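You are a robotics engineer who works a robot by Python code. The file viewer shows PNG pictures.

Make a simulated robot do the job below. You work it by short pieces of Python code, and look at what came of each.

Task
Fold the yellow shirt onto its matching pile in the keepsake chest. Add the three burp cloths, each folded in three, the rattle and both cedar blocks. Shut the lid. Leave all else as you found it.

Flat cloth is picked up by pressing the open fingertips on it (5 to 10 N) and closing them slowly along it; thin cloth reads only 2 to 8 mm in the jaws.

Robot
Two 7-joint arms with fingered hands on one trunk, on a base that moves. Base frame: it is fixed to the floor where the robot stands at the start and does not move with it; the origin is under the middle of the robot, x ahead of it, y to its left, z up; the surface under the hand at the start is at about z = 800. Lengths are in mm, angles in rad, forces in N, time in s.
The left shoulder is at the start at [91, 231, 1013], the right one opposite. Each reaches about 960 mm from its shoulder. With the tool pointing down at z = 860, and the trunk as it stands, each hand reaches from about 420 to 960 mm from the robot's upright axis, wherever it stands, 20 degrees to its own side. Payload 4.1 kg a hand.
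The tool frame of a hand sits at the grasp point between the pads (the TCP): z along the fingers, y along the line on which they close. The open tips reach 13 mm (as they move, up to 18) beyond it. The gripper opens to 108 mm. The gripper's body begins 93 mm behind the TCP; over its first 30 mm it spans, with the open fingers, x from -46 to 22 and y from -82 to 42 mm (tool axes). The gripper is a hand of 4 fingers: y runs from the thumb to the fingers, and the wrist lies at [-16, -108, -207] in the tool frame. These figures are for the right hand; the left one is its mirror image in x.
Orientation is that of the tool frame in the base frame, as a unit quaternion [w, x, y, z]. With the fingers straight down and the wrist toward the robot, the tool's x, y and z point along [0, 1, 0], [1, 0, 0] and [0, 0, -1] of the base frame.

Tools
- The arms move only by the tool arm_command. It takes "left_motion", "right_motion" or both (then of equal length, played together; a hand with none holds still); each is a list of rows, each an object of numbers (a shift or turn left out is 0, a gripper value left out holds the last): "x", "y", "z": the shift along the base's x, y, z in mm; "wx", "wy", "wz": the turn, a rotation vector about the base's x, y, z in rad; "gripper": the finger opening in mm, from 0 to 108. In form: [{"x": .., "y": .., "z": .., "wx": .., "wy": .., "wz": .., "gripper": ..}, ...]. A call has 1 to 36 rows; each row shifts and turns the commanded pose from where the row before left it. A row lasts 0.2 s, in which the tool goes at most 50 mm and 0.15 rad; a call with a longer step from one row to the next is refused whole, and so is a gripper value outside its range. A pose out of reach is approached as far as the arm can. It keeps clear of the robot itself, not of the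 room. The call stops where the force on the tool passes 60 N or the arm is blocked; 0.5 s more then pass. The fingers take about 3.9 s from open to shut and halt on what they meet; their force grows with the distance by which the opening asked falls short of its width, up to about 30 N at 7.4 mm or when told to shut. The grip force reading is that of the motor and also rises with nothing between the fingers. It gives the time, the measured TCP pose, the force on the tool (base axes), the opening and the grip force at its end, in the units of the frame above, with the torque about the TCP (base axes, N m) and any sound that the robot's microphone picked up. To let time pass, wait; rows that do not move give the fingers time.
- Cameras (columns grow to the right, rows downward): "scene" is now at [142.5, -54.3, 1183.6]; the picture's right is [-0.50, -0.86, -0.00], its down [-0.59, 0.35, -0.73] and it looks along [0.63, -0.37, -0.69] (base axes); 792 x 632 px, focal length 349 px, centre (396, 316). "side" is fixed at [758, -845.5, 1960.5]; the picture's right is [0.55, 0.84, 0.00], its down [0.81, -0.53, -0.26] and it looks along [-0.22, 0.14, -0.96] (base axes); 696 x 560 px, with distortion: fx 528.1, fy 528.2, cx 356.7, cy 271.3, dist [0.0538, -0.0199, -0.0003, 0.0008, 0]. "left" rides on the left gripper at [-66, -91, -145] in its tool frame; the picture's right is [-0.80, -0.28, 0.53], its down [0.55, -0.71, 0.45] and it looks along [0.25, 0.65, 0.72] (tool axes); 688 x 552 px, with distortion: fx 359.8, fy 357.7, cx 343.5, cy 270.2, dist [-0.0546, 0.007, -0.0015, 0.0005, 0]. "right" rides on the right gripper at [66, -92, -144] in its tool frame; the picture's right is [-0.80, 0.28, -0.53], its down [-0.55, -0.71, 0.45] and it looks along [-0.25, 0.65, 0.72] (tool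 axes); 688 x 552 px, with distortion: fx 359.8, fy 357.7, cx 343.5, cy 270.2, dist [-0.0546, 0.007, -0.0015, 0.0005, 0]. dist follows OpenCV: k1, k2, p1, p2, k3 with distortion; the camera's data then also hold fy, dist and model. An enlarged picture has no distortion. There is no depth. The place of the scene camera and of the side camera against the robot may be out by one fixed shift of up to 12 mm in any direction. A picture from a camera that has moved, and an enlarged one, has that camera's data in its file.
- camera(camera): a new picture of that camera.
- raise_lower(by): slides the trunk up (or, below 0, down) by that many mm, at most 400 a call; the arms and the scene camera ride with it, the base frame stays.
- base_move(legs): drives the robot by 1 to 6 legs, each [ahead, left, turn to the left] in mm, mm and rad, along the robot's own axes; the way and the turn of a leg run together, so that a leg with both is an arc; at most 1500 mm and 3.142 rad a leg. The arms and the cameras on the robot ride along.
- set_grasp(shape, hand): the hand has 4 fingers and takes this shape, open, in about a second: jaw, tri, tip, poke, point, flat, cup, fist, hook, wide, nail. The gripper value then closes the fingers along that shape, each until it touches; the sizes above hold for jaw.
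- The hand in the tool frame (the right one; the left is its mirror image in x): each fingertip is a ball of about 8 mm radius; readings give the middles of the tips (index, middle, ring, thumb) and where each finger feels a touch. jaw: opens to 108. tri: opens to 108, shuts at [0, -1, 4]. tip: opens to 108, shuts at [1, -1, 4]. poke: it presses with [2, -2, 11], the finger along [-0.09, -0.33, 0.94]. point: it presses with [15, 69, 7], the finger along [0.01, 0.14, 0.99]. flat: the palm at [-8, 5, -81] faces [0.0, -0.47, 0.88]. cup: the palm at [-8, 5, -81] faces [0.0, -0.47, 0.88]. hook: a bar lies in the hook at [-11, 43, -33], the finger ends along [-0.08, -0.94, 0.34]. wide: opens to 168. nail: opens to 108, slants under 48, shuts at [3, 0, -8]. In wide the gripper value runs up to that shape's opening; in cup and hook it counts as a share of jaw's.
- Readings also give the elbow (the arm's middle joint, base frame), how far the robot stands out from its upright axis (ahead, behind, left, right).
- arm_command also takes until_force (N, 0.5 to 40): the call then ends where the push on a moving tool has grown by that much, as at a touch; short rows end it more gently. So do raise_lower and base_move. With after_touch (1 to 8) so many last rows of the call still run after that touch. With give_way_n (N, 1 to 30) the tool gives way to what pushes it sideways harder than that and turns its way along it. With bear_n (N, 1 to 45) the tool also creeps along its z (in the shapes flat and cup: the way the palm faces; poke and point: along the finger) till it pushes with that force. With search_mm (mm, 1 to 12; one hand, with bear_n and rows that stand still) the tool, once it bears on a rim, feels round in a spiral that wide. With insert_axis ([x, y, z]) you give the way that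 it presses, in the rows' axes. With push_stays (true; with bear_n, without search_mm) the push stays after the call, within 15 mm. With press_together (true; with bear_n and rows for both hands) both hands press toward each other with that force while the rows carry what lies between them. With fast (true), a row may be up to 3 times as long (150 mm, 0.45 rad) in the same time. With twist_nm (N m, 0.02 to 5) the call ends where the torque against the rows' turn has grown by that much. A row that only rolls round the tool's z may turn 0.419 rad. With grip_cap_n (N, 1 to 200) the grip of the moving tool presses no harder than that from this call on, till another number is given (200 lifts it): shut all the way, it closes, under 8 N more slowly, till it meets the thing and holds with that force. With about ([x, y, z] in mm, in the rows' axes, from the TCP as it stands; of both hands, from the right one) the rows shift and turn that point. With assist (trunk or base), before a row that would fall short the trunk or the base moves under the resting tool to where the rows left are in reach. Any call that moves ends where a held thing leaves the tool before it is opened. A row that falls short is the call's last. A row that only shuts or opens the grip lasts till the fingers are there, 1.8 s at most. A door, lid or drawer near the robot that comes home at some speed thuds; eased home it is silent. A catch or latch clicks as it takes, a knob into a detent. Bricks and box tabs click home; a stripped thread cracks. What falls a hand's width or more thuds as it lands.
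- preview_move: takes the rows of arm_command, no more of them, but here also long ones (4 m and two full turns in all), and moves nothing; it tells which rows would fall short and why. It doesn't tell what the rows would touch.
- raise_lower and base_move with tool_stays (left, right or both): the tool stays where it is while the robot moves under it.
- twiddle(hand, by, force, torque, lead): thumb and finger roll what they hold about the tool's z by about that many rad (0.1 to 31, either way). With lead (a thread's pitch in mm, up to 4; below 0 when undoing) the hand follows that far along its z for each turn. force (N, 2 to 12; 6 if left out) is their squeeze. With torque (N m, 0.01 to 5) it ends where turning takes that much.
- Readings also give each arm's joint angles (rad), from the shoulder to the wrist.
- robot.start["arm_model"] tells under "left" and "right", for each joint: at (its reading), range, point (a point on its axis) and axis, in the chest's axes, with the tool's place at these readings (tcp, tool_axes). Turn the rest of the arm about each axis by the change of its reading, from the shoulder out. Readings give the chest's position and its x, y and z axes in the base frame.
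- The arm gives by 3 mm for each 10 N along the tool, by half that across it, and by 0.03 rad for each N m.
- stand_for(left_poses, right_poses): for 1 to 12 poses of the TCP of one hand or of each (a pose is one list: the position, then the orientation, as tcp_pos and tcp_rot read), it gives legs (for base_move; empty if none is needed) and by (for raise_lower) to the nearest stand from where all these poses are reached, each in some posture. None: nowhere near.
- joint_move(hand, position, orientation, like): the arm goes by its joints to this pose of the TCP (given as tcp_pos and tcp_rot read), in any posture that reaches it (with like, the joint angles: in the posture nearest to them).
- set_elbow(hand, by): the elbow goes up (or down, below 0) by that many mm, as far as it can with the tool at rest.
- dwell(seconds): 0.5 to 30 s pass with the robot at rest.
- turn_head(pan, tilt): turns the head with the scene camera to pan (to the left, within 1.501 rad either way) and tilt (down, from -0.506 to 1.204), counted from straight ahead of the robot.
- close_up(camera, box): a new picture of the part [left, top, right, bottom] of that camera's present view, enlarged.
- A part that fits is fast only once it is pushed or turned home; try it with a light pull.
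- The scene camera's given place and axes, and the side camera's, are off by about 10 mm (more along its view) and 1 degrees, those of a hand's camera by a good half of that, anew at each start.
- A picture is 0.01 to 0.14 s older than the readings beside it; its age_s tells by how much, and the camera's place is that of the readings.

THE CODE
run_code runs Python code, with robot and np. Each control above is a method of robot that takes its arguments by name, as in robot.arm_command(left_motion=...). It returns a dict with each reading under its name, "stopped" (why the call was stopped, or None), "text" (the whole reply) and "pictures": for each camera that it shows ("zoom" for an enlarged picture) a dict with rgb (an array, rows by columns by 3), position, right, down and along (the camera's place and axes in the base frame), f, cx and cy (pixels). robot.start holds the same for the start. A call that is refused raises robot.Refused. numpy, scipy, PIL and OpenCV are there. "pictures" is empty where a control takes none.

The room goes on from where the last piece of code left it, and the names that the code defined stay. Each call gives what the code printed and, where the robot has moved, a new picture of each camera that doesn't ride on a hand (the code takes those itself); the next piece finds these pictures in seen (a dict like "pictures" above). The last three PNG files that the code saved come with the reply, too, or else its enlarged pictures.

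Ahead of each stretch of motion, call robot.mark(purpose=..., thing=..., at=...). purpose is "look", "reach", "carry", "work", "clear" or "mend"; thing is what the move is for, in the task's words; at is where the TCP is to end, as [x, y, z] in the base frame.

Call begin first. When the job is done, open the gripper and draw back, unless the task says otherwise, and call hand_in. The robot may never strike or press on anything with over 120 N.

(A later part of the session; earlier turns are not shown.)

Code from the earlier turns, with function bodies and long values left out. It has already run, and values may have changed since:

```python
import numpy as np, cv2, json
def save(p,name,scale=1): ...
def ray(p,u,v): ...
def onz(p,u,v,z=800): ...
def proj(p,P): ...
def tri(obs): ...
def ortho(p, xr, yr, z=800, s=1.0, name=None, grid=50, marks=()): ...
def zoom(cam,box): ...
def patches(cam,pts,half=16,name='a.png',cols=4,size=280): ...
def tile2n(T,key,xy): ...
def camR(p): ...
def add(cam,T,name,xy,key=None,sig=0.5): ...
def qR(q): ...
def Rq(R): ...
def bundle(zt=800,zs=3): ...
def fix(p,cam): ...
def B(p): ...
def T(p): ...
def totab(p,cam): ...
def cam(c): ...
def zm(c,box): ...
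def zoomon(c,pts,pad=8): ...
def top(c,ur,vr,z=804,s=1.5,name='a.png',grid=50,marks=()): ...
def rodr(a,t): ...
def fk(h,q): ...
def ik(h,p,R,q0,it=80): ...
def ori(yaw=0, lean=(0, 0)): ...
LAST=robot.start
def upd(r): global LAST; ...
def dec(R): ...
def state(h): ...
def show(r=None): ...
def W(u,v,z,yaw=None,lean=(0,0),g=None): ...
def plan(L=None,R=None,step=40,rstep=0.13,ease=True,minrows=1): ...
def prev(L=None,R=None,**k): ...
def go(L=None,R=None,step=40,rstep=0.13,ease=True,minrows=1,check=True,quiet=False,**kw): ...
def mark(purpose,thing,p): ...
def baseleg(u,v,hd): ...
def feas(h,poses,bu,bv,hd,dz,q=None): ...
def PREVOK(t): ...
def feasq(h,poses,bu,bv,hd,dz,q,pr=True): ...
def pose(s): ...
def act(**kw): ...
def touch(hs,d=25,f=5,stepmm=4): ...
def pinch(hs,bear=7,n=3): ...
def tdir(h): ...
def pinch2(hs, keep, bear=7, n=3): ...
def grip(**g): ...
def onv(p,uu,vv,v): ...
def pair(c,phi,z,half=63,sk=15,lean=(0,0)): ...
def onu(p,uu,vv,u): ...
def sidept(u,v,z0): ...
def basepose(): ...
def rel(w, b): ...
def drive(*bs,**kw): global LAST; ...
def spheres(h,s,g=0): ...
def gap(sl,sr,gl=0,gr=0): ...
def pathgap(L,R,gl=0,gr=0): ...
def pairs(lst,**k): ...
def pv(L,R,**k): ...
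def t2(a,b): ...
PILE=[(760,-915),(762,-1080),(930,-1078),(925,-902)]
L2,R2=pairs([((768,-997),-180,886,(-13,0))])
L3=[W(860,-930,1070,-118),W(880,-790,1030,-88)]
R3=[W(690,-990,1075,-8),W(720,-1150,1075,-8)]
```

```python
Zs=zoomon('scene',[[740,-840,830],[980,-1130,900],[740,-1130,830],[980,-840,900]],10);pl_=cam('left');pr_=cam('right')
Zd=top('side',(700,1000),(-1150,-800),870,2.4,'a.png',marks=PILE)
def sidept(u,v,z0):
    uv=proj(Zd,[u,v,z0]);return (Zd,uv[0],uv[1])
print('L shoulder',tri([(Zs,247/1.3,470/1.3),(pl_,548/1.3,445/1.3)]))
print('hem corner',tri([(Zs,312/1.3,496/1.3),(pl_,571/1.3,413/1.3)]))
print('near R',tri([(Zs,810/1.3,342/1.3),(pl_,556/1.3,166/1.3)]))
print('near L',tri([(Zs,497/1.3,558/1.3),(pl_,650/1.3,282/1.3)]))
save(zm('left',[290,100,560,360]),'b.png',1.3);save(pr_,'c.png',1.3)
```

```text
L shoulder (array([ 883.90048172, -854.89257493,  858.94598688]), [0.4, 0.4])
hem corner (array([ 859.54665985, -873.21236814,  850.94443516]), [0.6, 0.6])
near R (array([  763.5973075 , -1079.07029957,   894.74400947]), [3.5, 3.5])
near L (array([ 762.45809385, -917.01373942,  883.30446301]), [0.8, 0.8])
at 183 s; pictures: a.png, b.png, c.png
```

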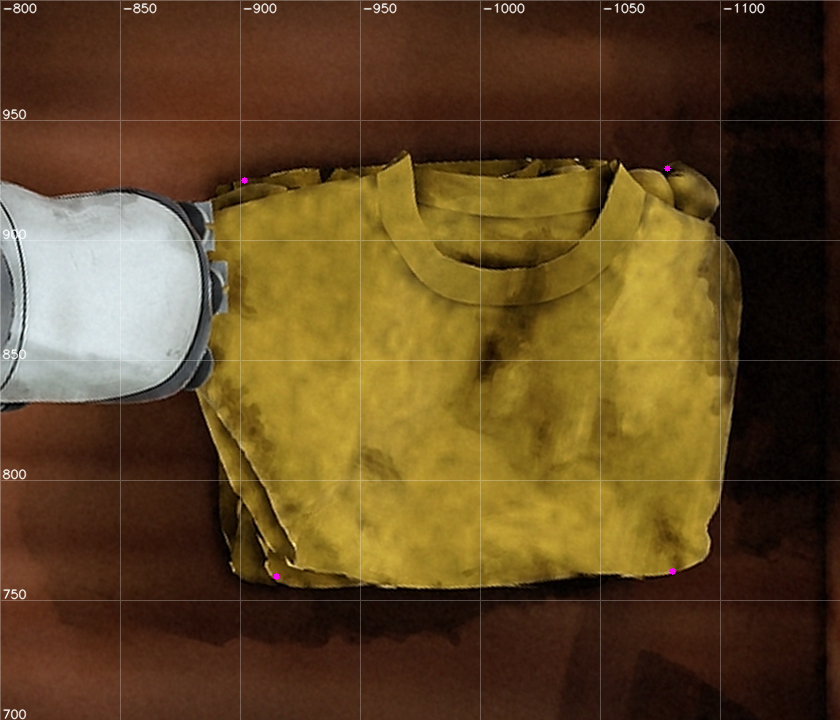

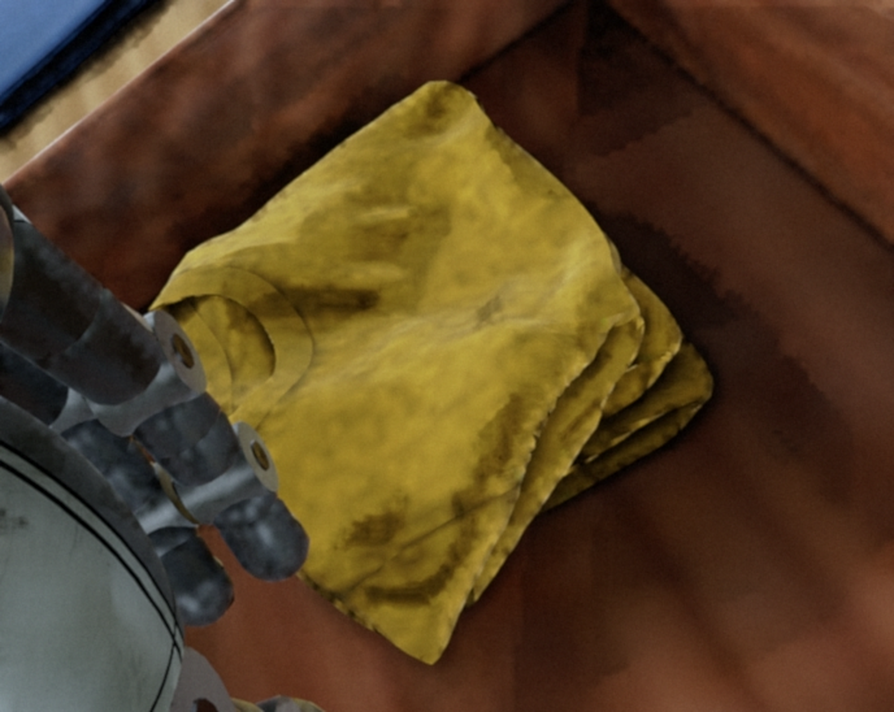

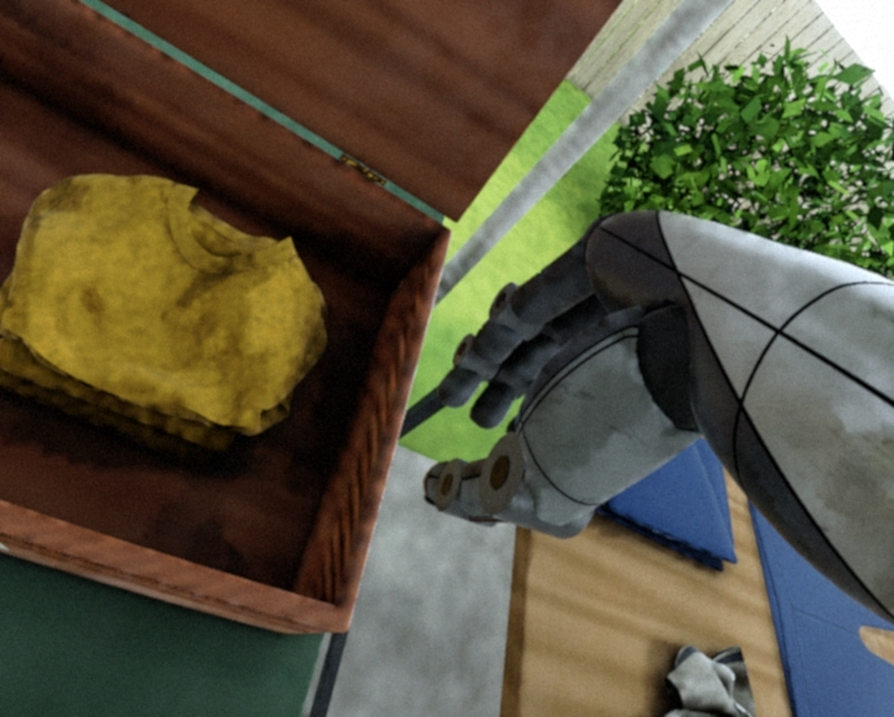

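```python
mark('mend','yellow shirt, tuck the sides in',[870,-868,834])
L3=[W(872,-815,930,-90,g=0),W(870,-826,852,-90)];R3=[W(850,-1124,960,0,(0,12),g=0),W(865,-1127,848,0,(0,12))]
print(pathgap(L3,R3),pv(L3,R3))
go(L=L3,R=R3,step=22,until_force=None) if False else go(L=L3,R=R3,step=22)
save(zoomon('scene',[[740,-800,830],[980,-1170,900],[740,-1170,830],[980,-800,900]],10),'a.png',1.3)
save(cam('left'),'b.png',1.3);save(cam('right'),'c.png',1.3)
```

```text
[(187, 3, 20), (164, 3, 20)] (9, 'every row is in reach')
t 186.9 stopped: None
  left [ 869.8 -825.8  852.4  -90.1    0.2    0.1] F [-0.9 -1.5  1.7] w 0.0 gf 3.2 elbow [ 832. -402. 1191.]
  right [  864.6 -1126.    847.9    -0.1     0.3    12.2] F [0.4 0.1 0.3] w 0.0 gf 29.7 elbow [  508. -1201.  1270.]
  base [ 283.3 -707. ] -36.6 chest z 1264.9
at 187 s; pictures: scene, side, a.png, b.png, c.png
```

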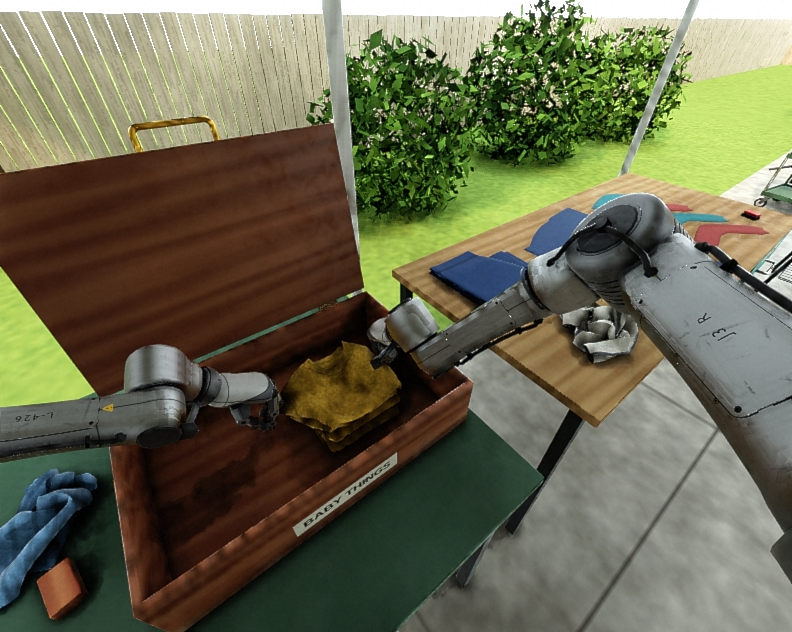

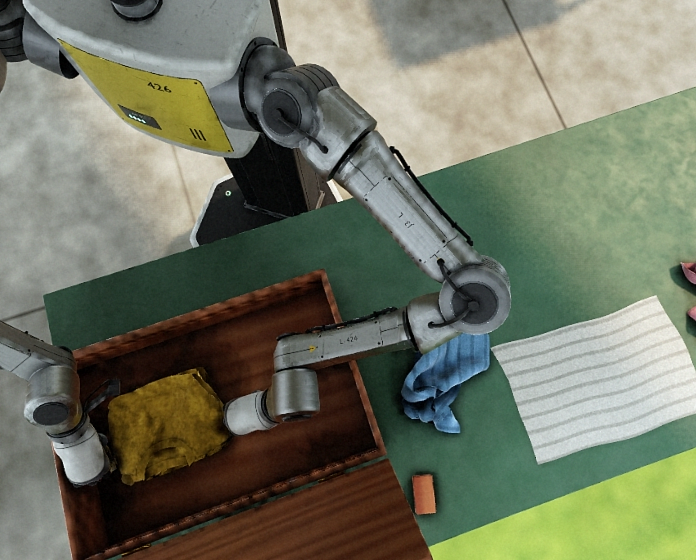

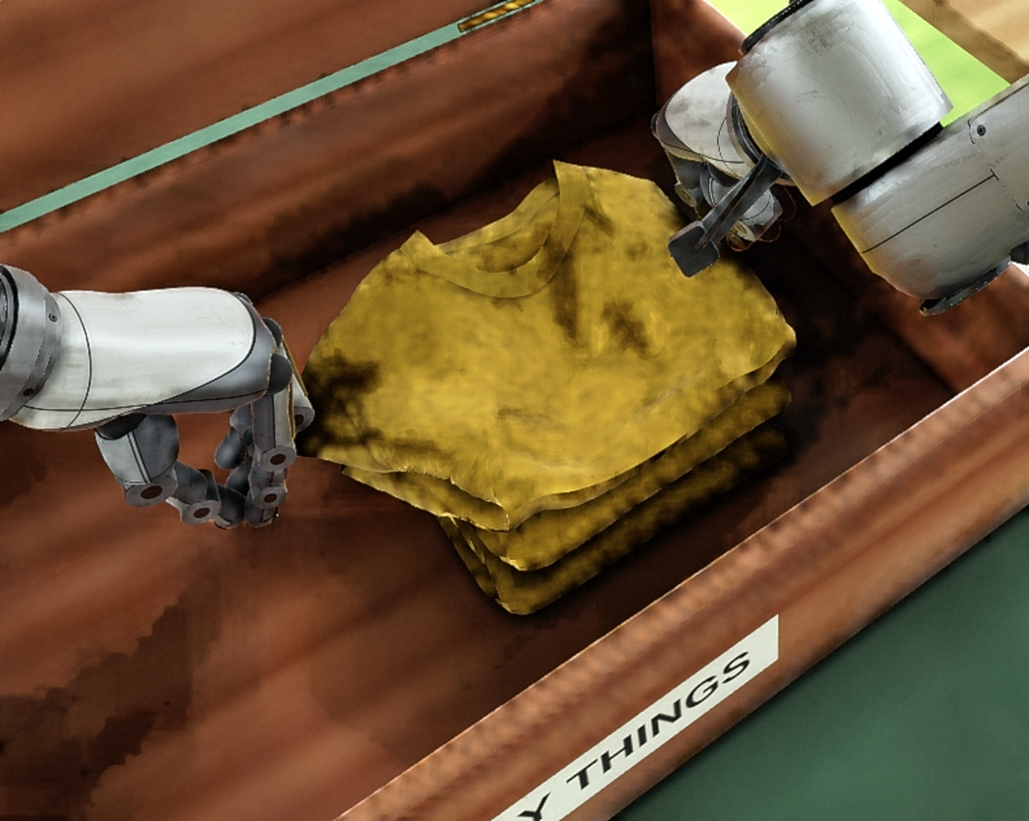

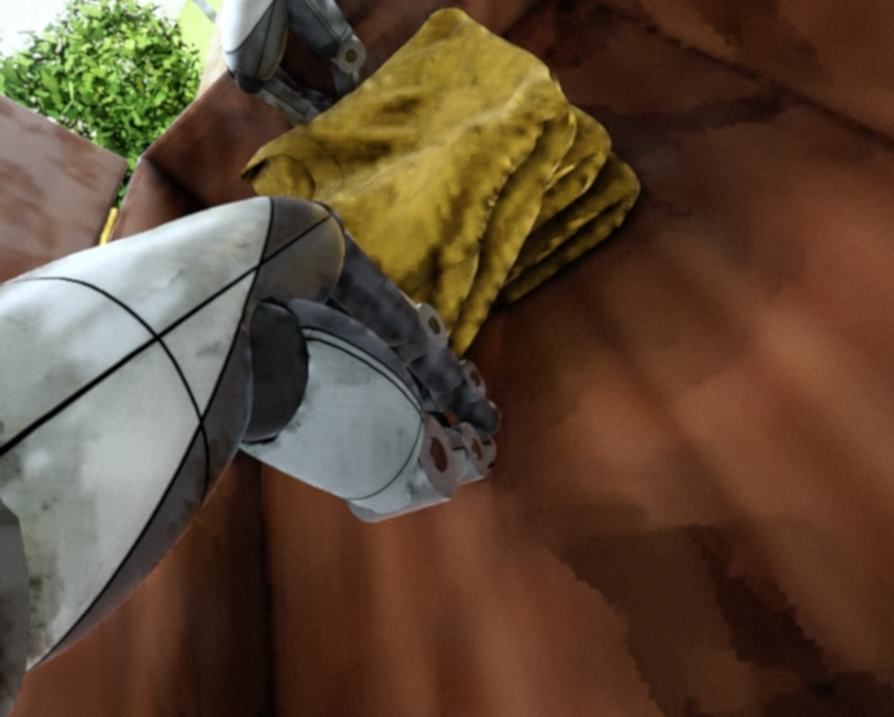

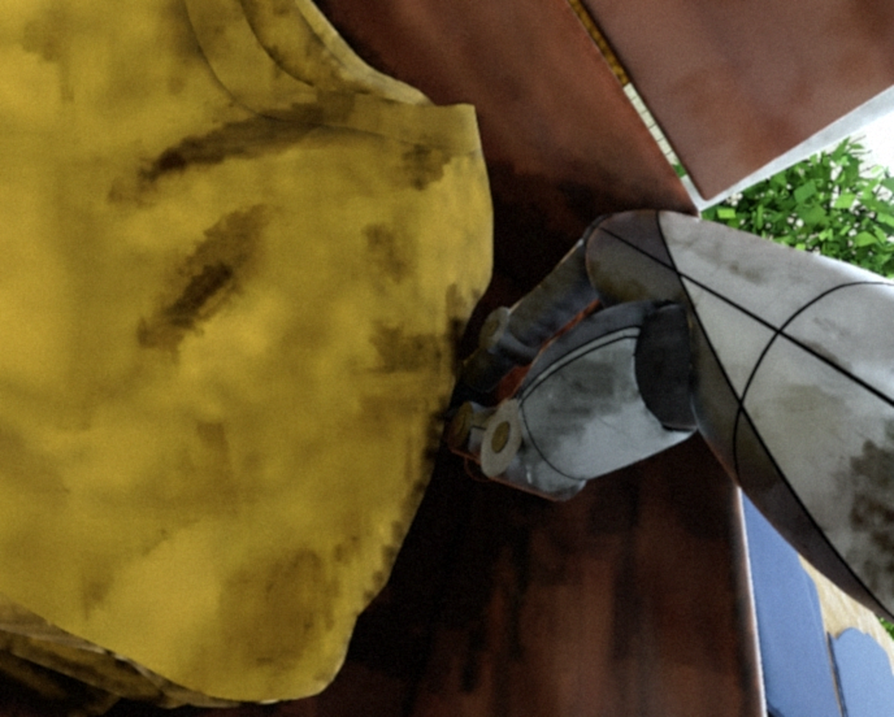

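```python
go(L=[W(870,-842,836,-90),W(870,-870,835,-90)],R=[W(865,-1116,846,0,(0,12)),W(865,-1102,846,0,(0,12))],step=6)
save(zoomon('scene',[[740,-800,830],[980,-1170,900],[740,-1170,830],[980,-800,900]],10),'a.png',1.3)
save(cam('left'),'b.png',1.3);Zd=top('side',(700,1000),(-1150,-800),870,2.4,'c.png',marks=PILE)
```

```text
t 189.4 stopped: None
  left [ 871.3 -866.8  835.5  -89.2   -0.     0.2] F [-0.1 12.4  4.4] w 0.0 gf 29.5 elbow [ 838. -437. 1160.]
  right [  865.5 -1107.4   845.9    -0.7    -0.3    12.2] F [ -1.8 -12.7  -0.6] w 0.0 gf 29.6 elbow [  512. -1197.  1264.]
  base [ 283.3 -707. ] -36.6 chest z 1264.9
at 191 s; pictures: scene, side, a.png, b.png, c.png
```

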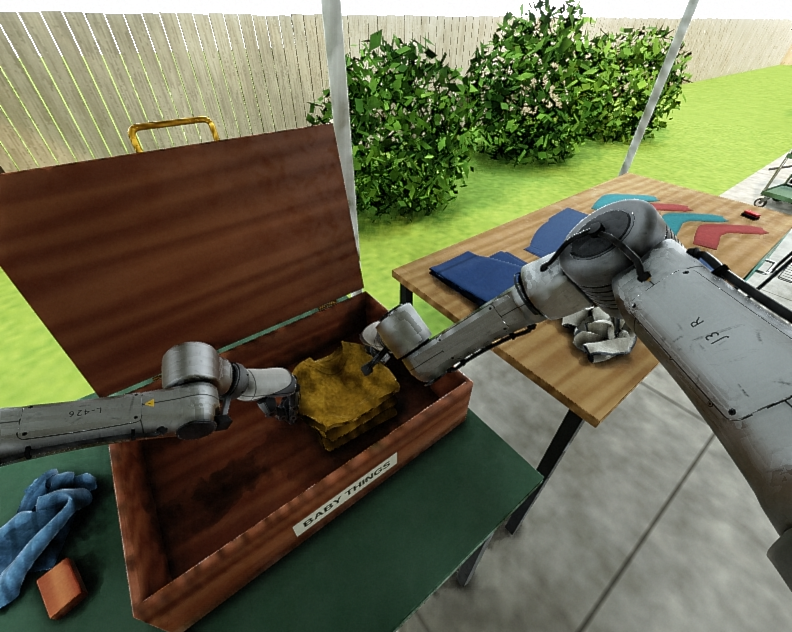

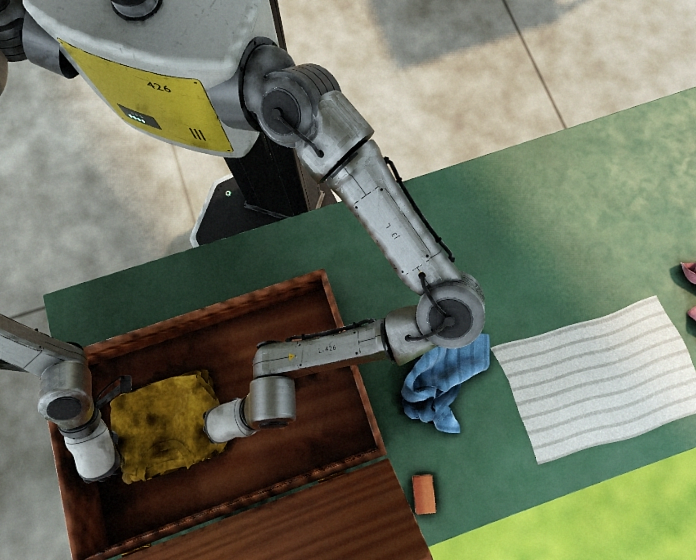

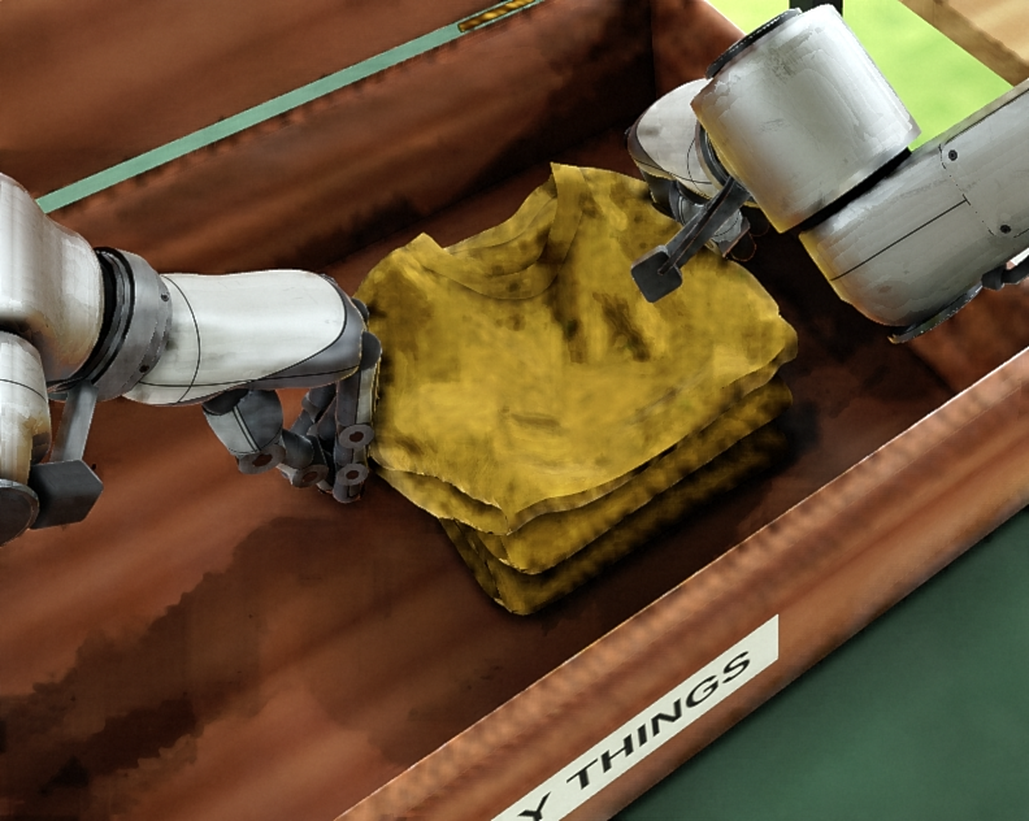

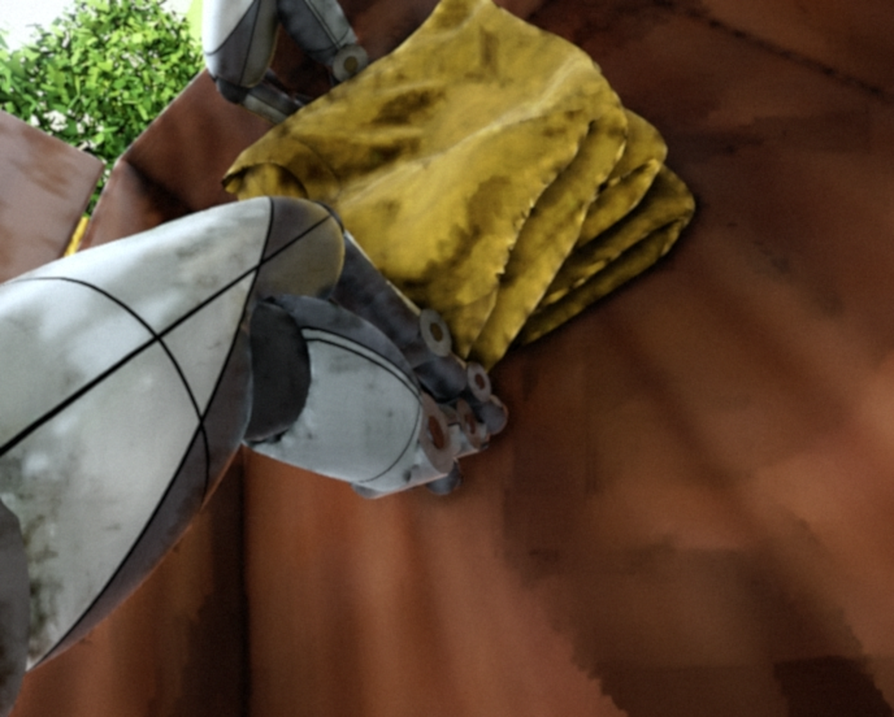

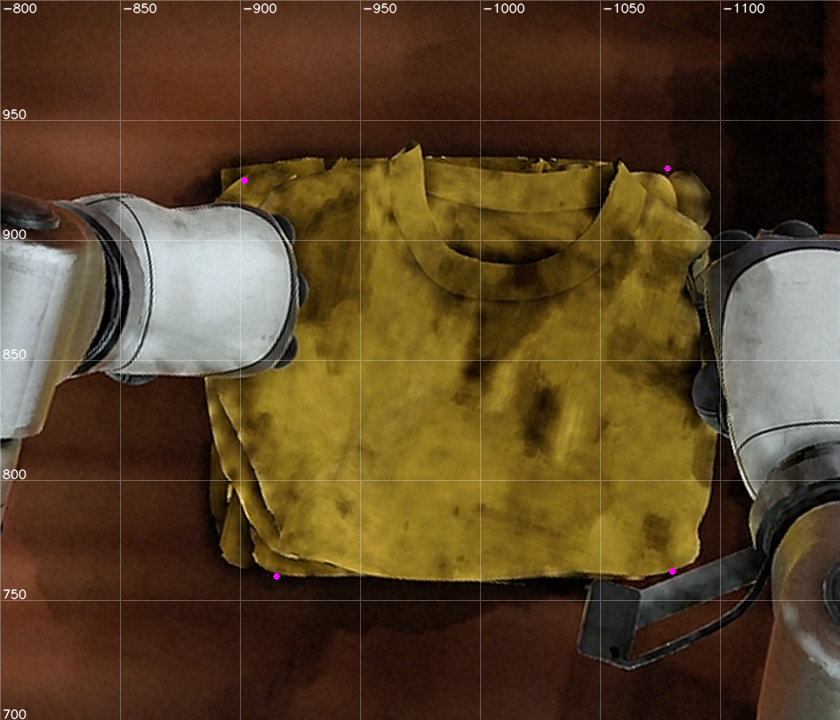

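```python
mark('clear','folded yellow shirt',[860,-740,990])
go(L=[W(870,-835,840,-90),W(868,-800,900,-90),W(860,-735,990,-88)],R=[W(865,-1122,850,0,(0,12)),W(860,-1128,920,0,(0,12)),W(780,-1160,1040,0,(0,5))],step=25)
save(zoomon('scene',[[740,-840,830],[980,-1130,900],[740,-1130,830],[980,-840,900]],10),'a.png',1.3)
save(zm('left',[290,60,600,360]),'b.png',1.3);Zd=top('side',(700,1000),(-1150,-800),870,2.4,'c.png',marks=PILE)
```

```text
t 195.0 stopped: None
  left [ 858.3 -739.1  989.4  -88.5   -0.3   -0.5] F [-0.4 -1.   1.1] w 0.0 gf 3.0 elbow [ 785. -321. 1324.]
  right [  780.3 -1155.1  1039.8     1.      0.2     4.8] F [-0.9  1.6 -0.9] w 0.0 gf 3.2 elbow [  403. -1246.  1447.]
  base [ 283.3 -707. ] -36.6 chest z 1265.8
at 195 s; pictures: scene, side, a.png, b.png, c.png
```

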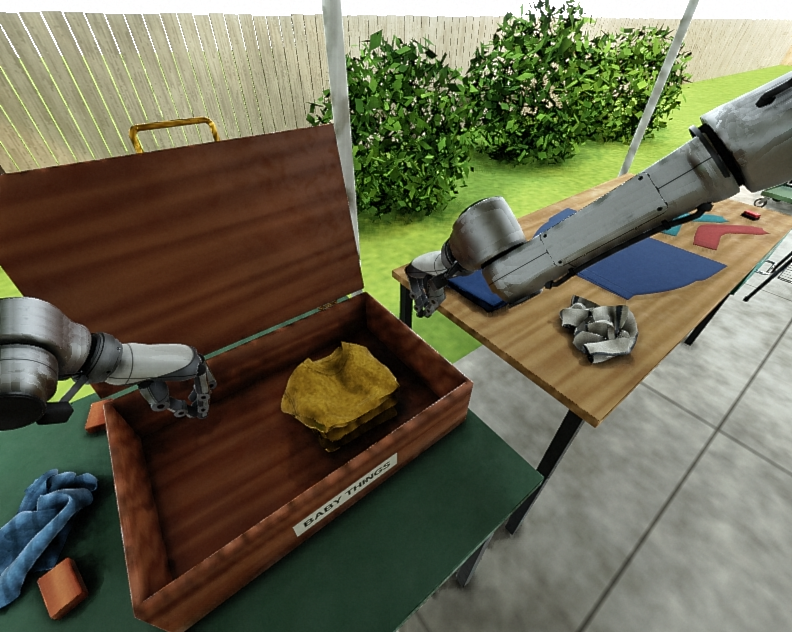

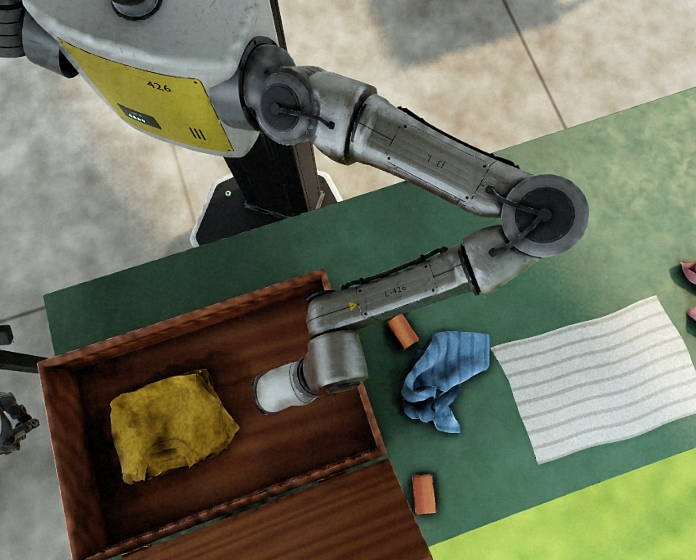

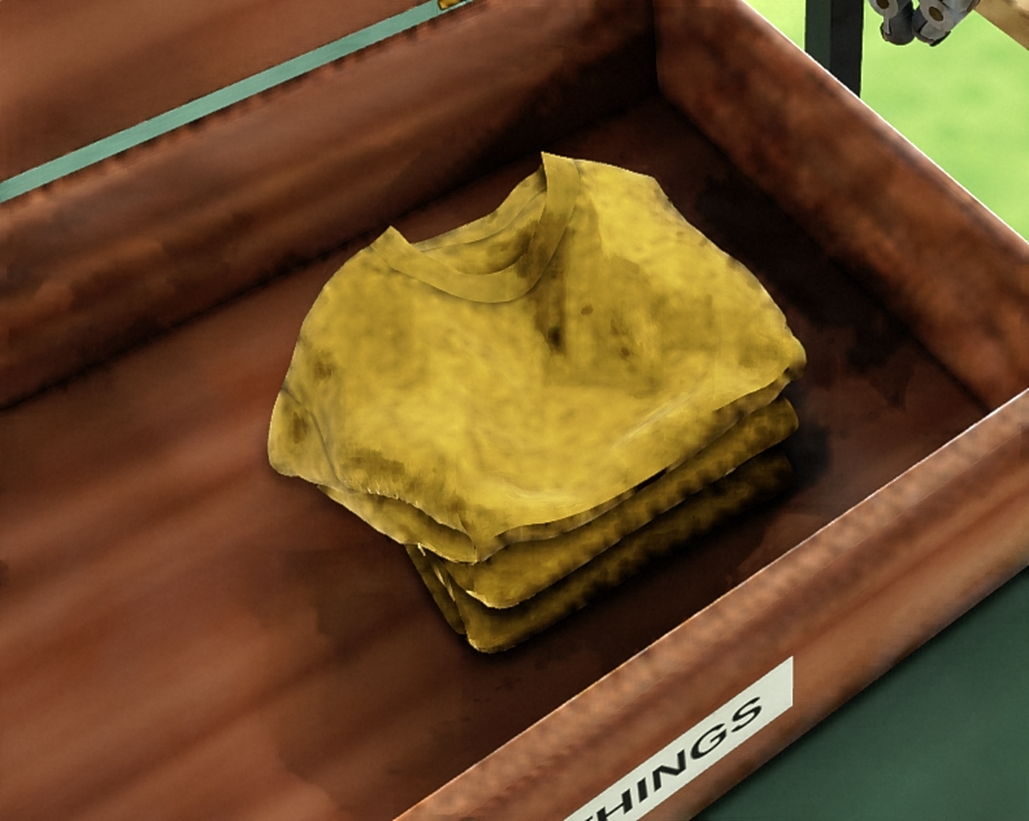

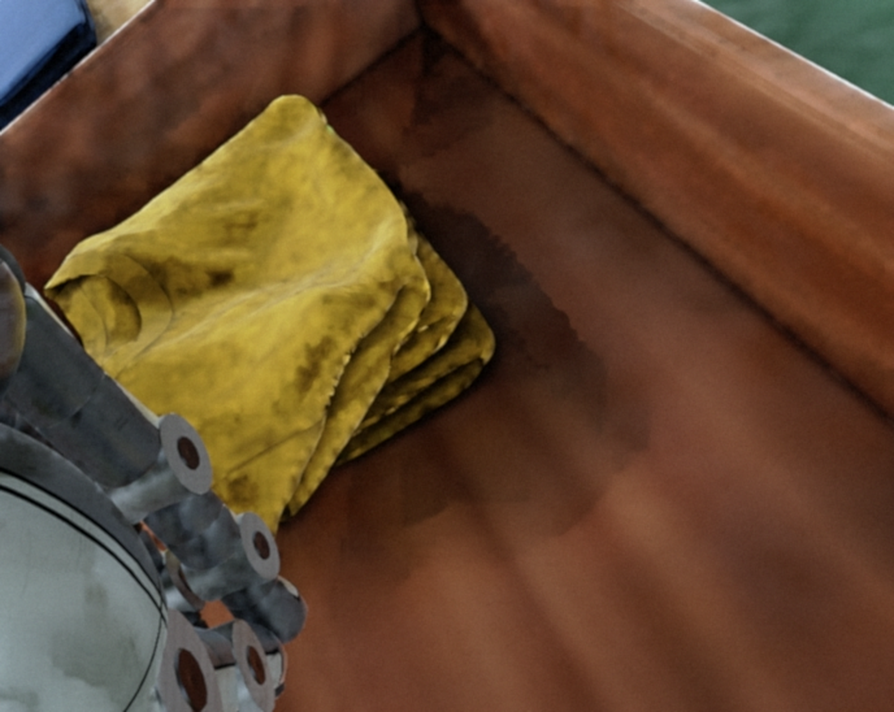

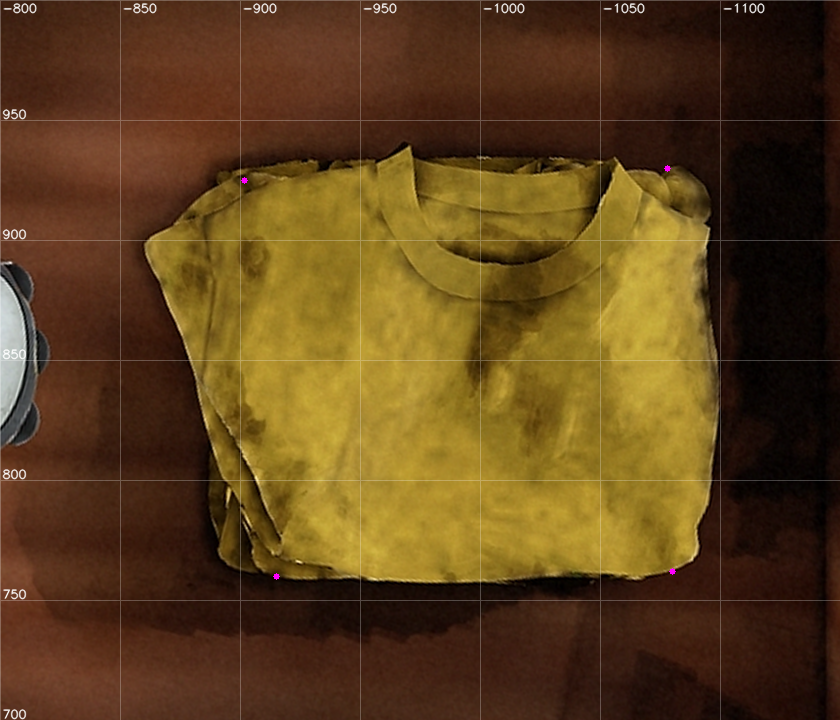

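```python
Zs=zoomon('scene',[[740,-840,830],[980,-1130,900],[740,-1130,830],[980,-840,900]],10)
def ts(a,uv): 
    X,e=tri([(Zs,a[0]/1.3,a[1]/1.3),sidept(uv[0],uv[1],870)]);return X.round(),e
print('collar L tip',ts((391,227),(939,-970)))
print('collar L base',ts((372,247),(931,-957)))
print('collar R tip',ts((542,153),(934,-1056)))
print('collar R base',ts((579,161),(920,-1067)))
print('R shoulder',ts((655,178),(905,-1095)))
print('L armhole top',ts((283,390),(906,-884)))
print('L tip',ts((272,467),(897,-861)))
print('front band',ts((490,303),(875,-1005)))
save(zm('side',[108,425,250,492]),'a.png',1.6)
```

```text
collar L tip (array([ 939., -960.,  902.]), [0.6, 0.6])
collar L base (array([ 931., -947.,  904.]), [0.4, 0.4])
collar R tip (array([  934., -1042.,   908.]), [0.6, 0.6])
collar R base (array([  921., -1054.,   905.]), [1.2, 1.2])
R shoulder (array([  905., -1089.,   885.]), [0.4, 0.4])
L armhole top (array([ 906., -884.,  871.]), [0.5, 0.5])
L tip (array([ 896., -868.,  838.]), [0.0, 0.0])
front band (array([ 877., -987.,  896.]), [8.6, 8.6])
at 195 s; pictures: a.png
```

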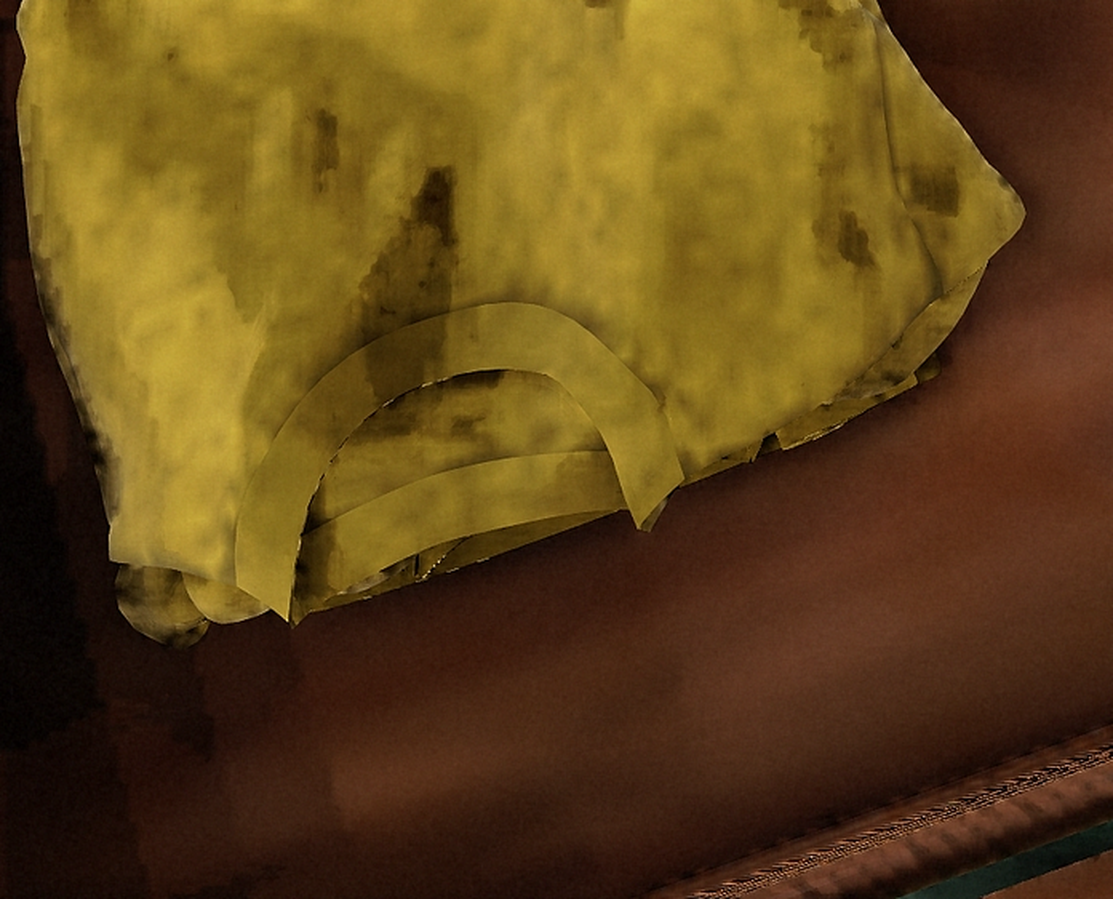

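```python
mark('mend','yellow shirt, take it by the shoulders to refold',[910,-924,897])
L3=[W(900,-850,985,-45,(20,0),g=44),W(921,-924,935,-15,(35,0)),W(920,-924,900,-15,(35,0)),W(910,-924,896,-15,(35,0))]
R3=[W(860,-1095,1000,10,(20,0),g=44),W(910,-1070,937,15,(35,0)),W(909,-1070,902,15,(35,0)),W(899,-1070,898,15,(35,0))]
print(pathgap(L3,R3,44,44),pv(L3,R3,step=22))
def chestgap(h,s,g):
    P,r=spheres(h,s,g);out=[]
    for p,rr in zip(P,r):
        d=[]
        def boxd(lo,hi): return np.linalg.norm(np.maximum(np.maximum(np.array(lo)-p,p-np.array(hi)),0))
        d+=[boxd((658,-1180,800),(670,-603,933)),boxd((1023,-1180,800),(1035,-603,933)),boxd((658,-615,800),(1035,-603,933)),boxd((658,-1180,800),(1035,-1168,933))]
        q=p-np.array([1043,0,938.]);a=np.radians(12);t=q[0]*np.sin(a)+q[2]*np.cos(a);n=q[0]*np.cos(a)-q[2]*np.sin(a)
        d.append(np.linalg.norm([max(-t,t-378,0),max(-n,n-14,0),max(-1180-p[1],p[1]+603,0)]))
        out.append(min(d)-rr)
    return round(min(out)),int(np.argmin(out))
print([chestgap('left',w['s'],44) for w in L3],[chestgap('right',w['s'],44) for w in R3])
```

```text
[(170, 2, 2), (23, 20, 20), (23, 20, 20), (23, 20, 20)] (17, 'right hand would fall short: row 13, 14, 16 (row 13: the arm is stretched; short by 15.0 mm and 0.035 rad; no clear posture reaches the last pose from here; it does with the base 100.0 mm ahead and 0.0 to the left; it does with the tool turned by [-0.017, -0.524, -0.07] rad about the base axes; with assist the robot looks for a place from which the rows are in reach)')
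[(80, 9), (24, 10), (15, 11), (21, 11)] [(63, 8), (35, 10), (25, 11), (32, 11)]
at 195 s; pictures: scene, side
```

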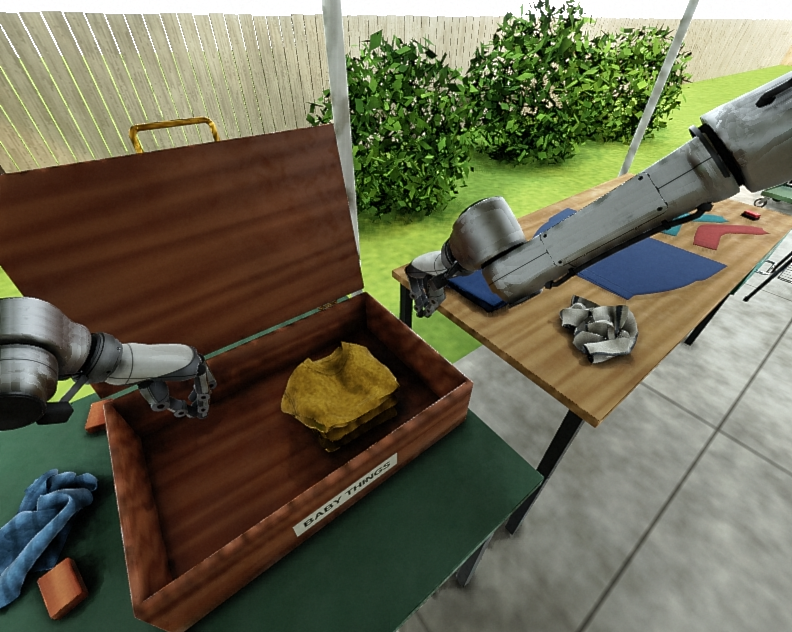

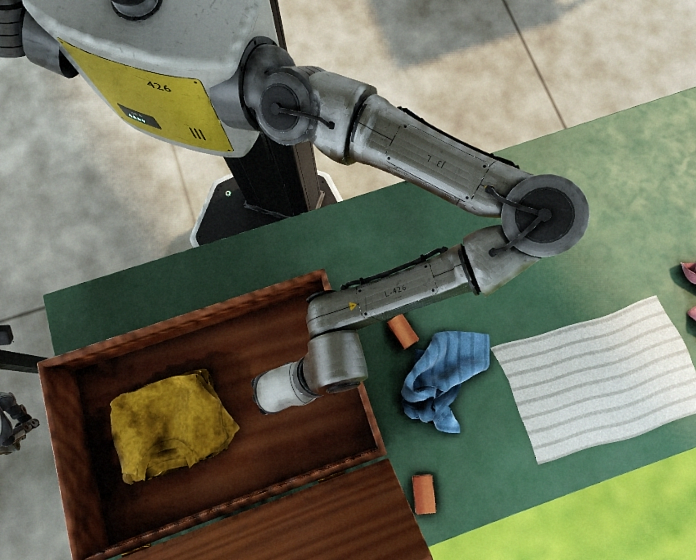

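```python
print(LAST['left_joint angles'],LAST['right_joint angles'])
b3=(290,-775,-14)
print(feasq('left',L3[1:],*b3,278,np.array(LAST['left_joint angles']),False),feasq('right',R3[1:],*b3,278,np.array(LAST['right_joint angles']),False))
L4=[W(860,-920,1000,-15,(15,0)),W(770,-920,1130,-15),W(700,-920,1250,-15)];R4=[W(850,-1070,1000,15,(15,0)),W(770,-1070,1130,15),W(700,-1070,1250,15)]
Lr=[rel(w,b3) for w in L3+L4];Rr=[rel(w,b3) for w in R3+R4]
print(pv(Lr,Rr,step=45))
```

```text
[0.864, 1.669, -1.225, 2.396, 1.288, -0.548, 0.14] [1.941, 0.831, -2.232, 1.951, 0.752, -0.424, 1.464]
[0.76, 0.78, 0.79] [0.03, 0.03, 0.03]
(26, 'right hand would fall short: row 25 (row 25: joint 4, 6 at its end (1 is at the shoulder); short by 29.0 mm and 0.0 rad; another posture of the arm reaches the last pose; with assist the robot looks for a place from which the rows are in reach)')
at 195 s; pictures: scene, side
```

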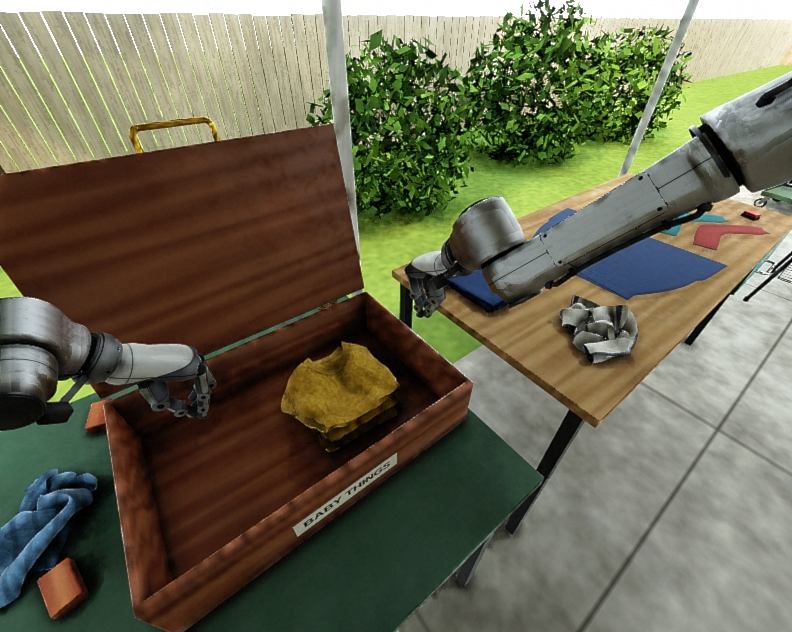

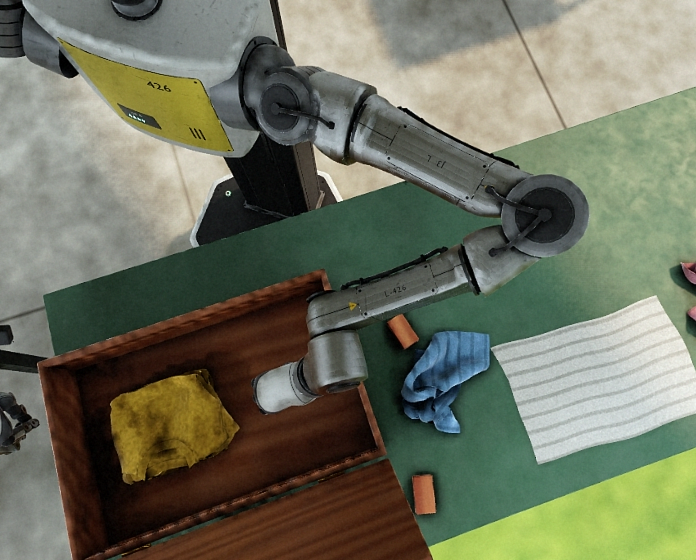

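```python
drive(b3)
L3[0]=W(880,-820,985,-35,(20,0),g=44);R3[0]=W(880,-1060,1000,14,(25,0),g=44)
print(pathgap(L3,R3,44,44),pv(L3,R3,step=22))
go(L=L3[:2],R=R3[:2],step=35,quiet=True)
go(L=L3[2:],R=R3[2:],step=14)
save(zm('left',[208,200,508,440]),'a.png',1.2);save(zm('right',[180,200,480,440]),'b.png',1.2)
```

```text
t 197.0 stopped: None
  left [ 834.9 -583.9  989.4  -65.9    0.2   -0.4] F [-0.2 -1.7  0.4] w 0.0 gf 2.6 elbow [ 606. -226. 1325.]
  right [ 922.2 -998.  1039.5   23.4   -1.7    4.5] F [-0.4  1.8  0.5] w 0.0 gf 2.8 elbow [  609. -1227.  1447.]
  base [ 290.8 -772.2] -13.7 chest z 1265.8
[(155, 20, 20), (23, 20, 20), (23, 20, 20), (23, 20, 20)] (20, 'every row is in reach')
t 202.1 stopped: None
  left [ 909.2 -923.7  895.8  -15.    35.2    0.2] F [-0.1 -0.5  1. ] w 44.5 gf 0.0 elbow [ 806. -566. 1177.]
  right [  898.2 -1069.6   897.7    15.     34.9    -0.2] F [-1.5  0.9  0.4] w 44.2 gf 0.1 elbow [  662. -1202.  1325.]
  base [ 290.8 -772.2] -13.7 chest z 1265.9
at 202 s; pictures: scene, side, a.png, b.png
```

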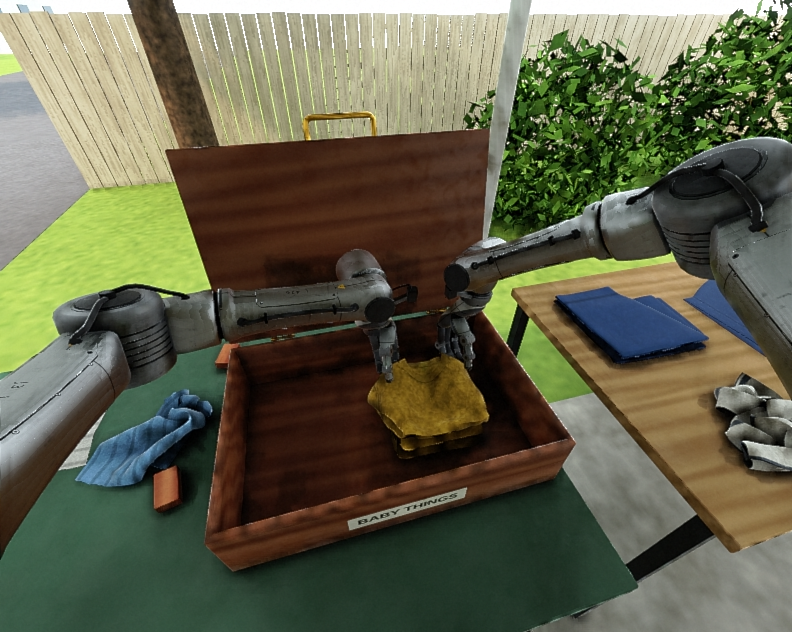

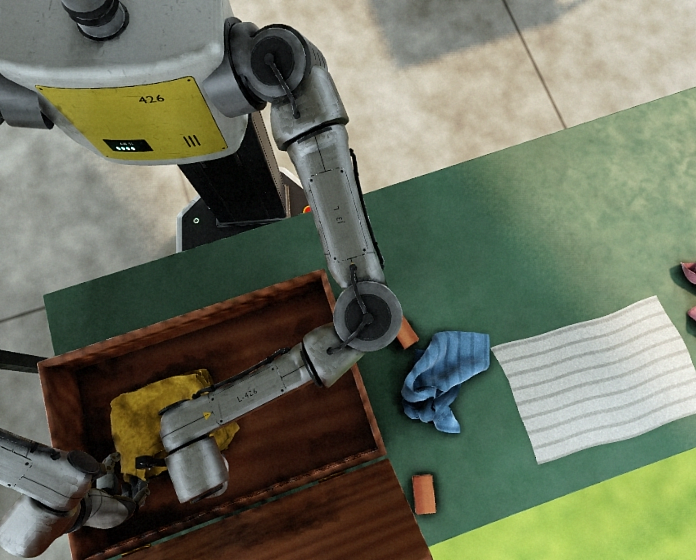

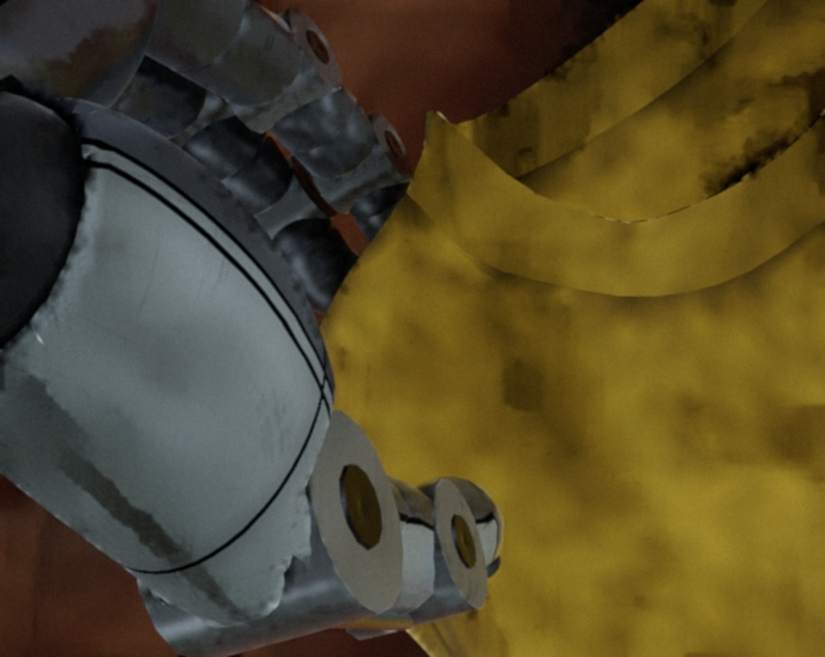

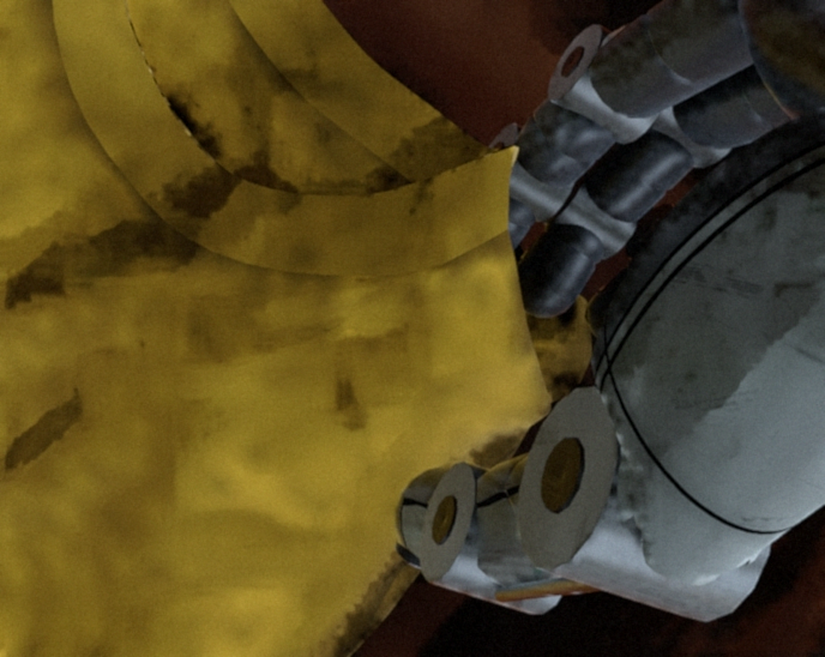

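```python
r=act(left_motion=[{'gripper':0.},{'z':0.}],right_motion=[{'gripper':0.},{'z':0.}]);print(LAST['left_fingertips'],LAST['right_fingertips'])
mark('mend','yellow shirt, lift it out to refold',[800,-920,1200])
go(L=[W(890,-923,945,-15,(28,0)),W(840,-922,1010,-15,(15,0))],R=[W(883,-1069,947,15,(28,0)),W(838,-1069,1010,15,(15,0))],step=22)
print(LAST['left_fingertips'],LAST['right_fingertips'])
save(cam('left'),'a.png');save(cam('right'),'b.png')
save(zoomon('scene',[[740,-840,830],[940,-1130,1020],[740,-1130,830],[940,-840,1020]],10),'c.png',1.2)
```

```text
[[-10.4, 2.2, 5.1], [9.4, 3.0, 4.9], [27.6, 0.4, -0.6], [-0.8, -9.3, 4.5]] [[10.3, 3.9, 5.0], [-10.5, 0.1, 4.1], [-27.9, 0.4, 0.1], [1.0, -7.7, 2.3]]
t 207.5 stopped: None
  left [ 840.8 -922.3 1010.6  -15.1   15.1   -0.1] F [0.3 0.1 0.4] w 0.0 gf 30.0 elbow [ 815. -535. 1234.]
  right [  838.3 -1069.5  1009.9    14.9    15.3     0.4] F [-1.1  0.2 -0.2] w 0.0 gf 29.8 elbow [  567. -1280.  1437.]
  base [ 290.8 -772.2] -13.7 chest z 1265.6
[[-10.4, 2.2, 5.1], [9.4, 3.0, 4.9], [27.6, 0.4, -0.6], [-0.8, -9.3, 4.5]] [[10.7, 4.0, 5.3], [-10.5, 0.1, 4.1], [-27.9, 0.4, 0.1], [1.0, -7.7, 2.3]]
at 208 s; pictures: scene, side, a.png, b.png, c.png
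```

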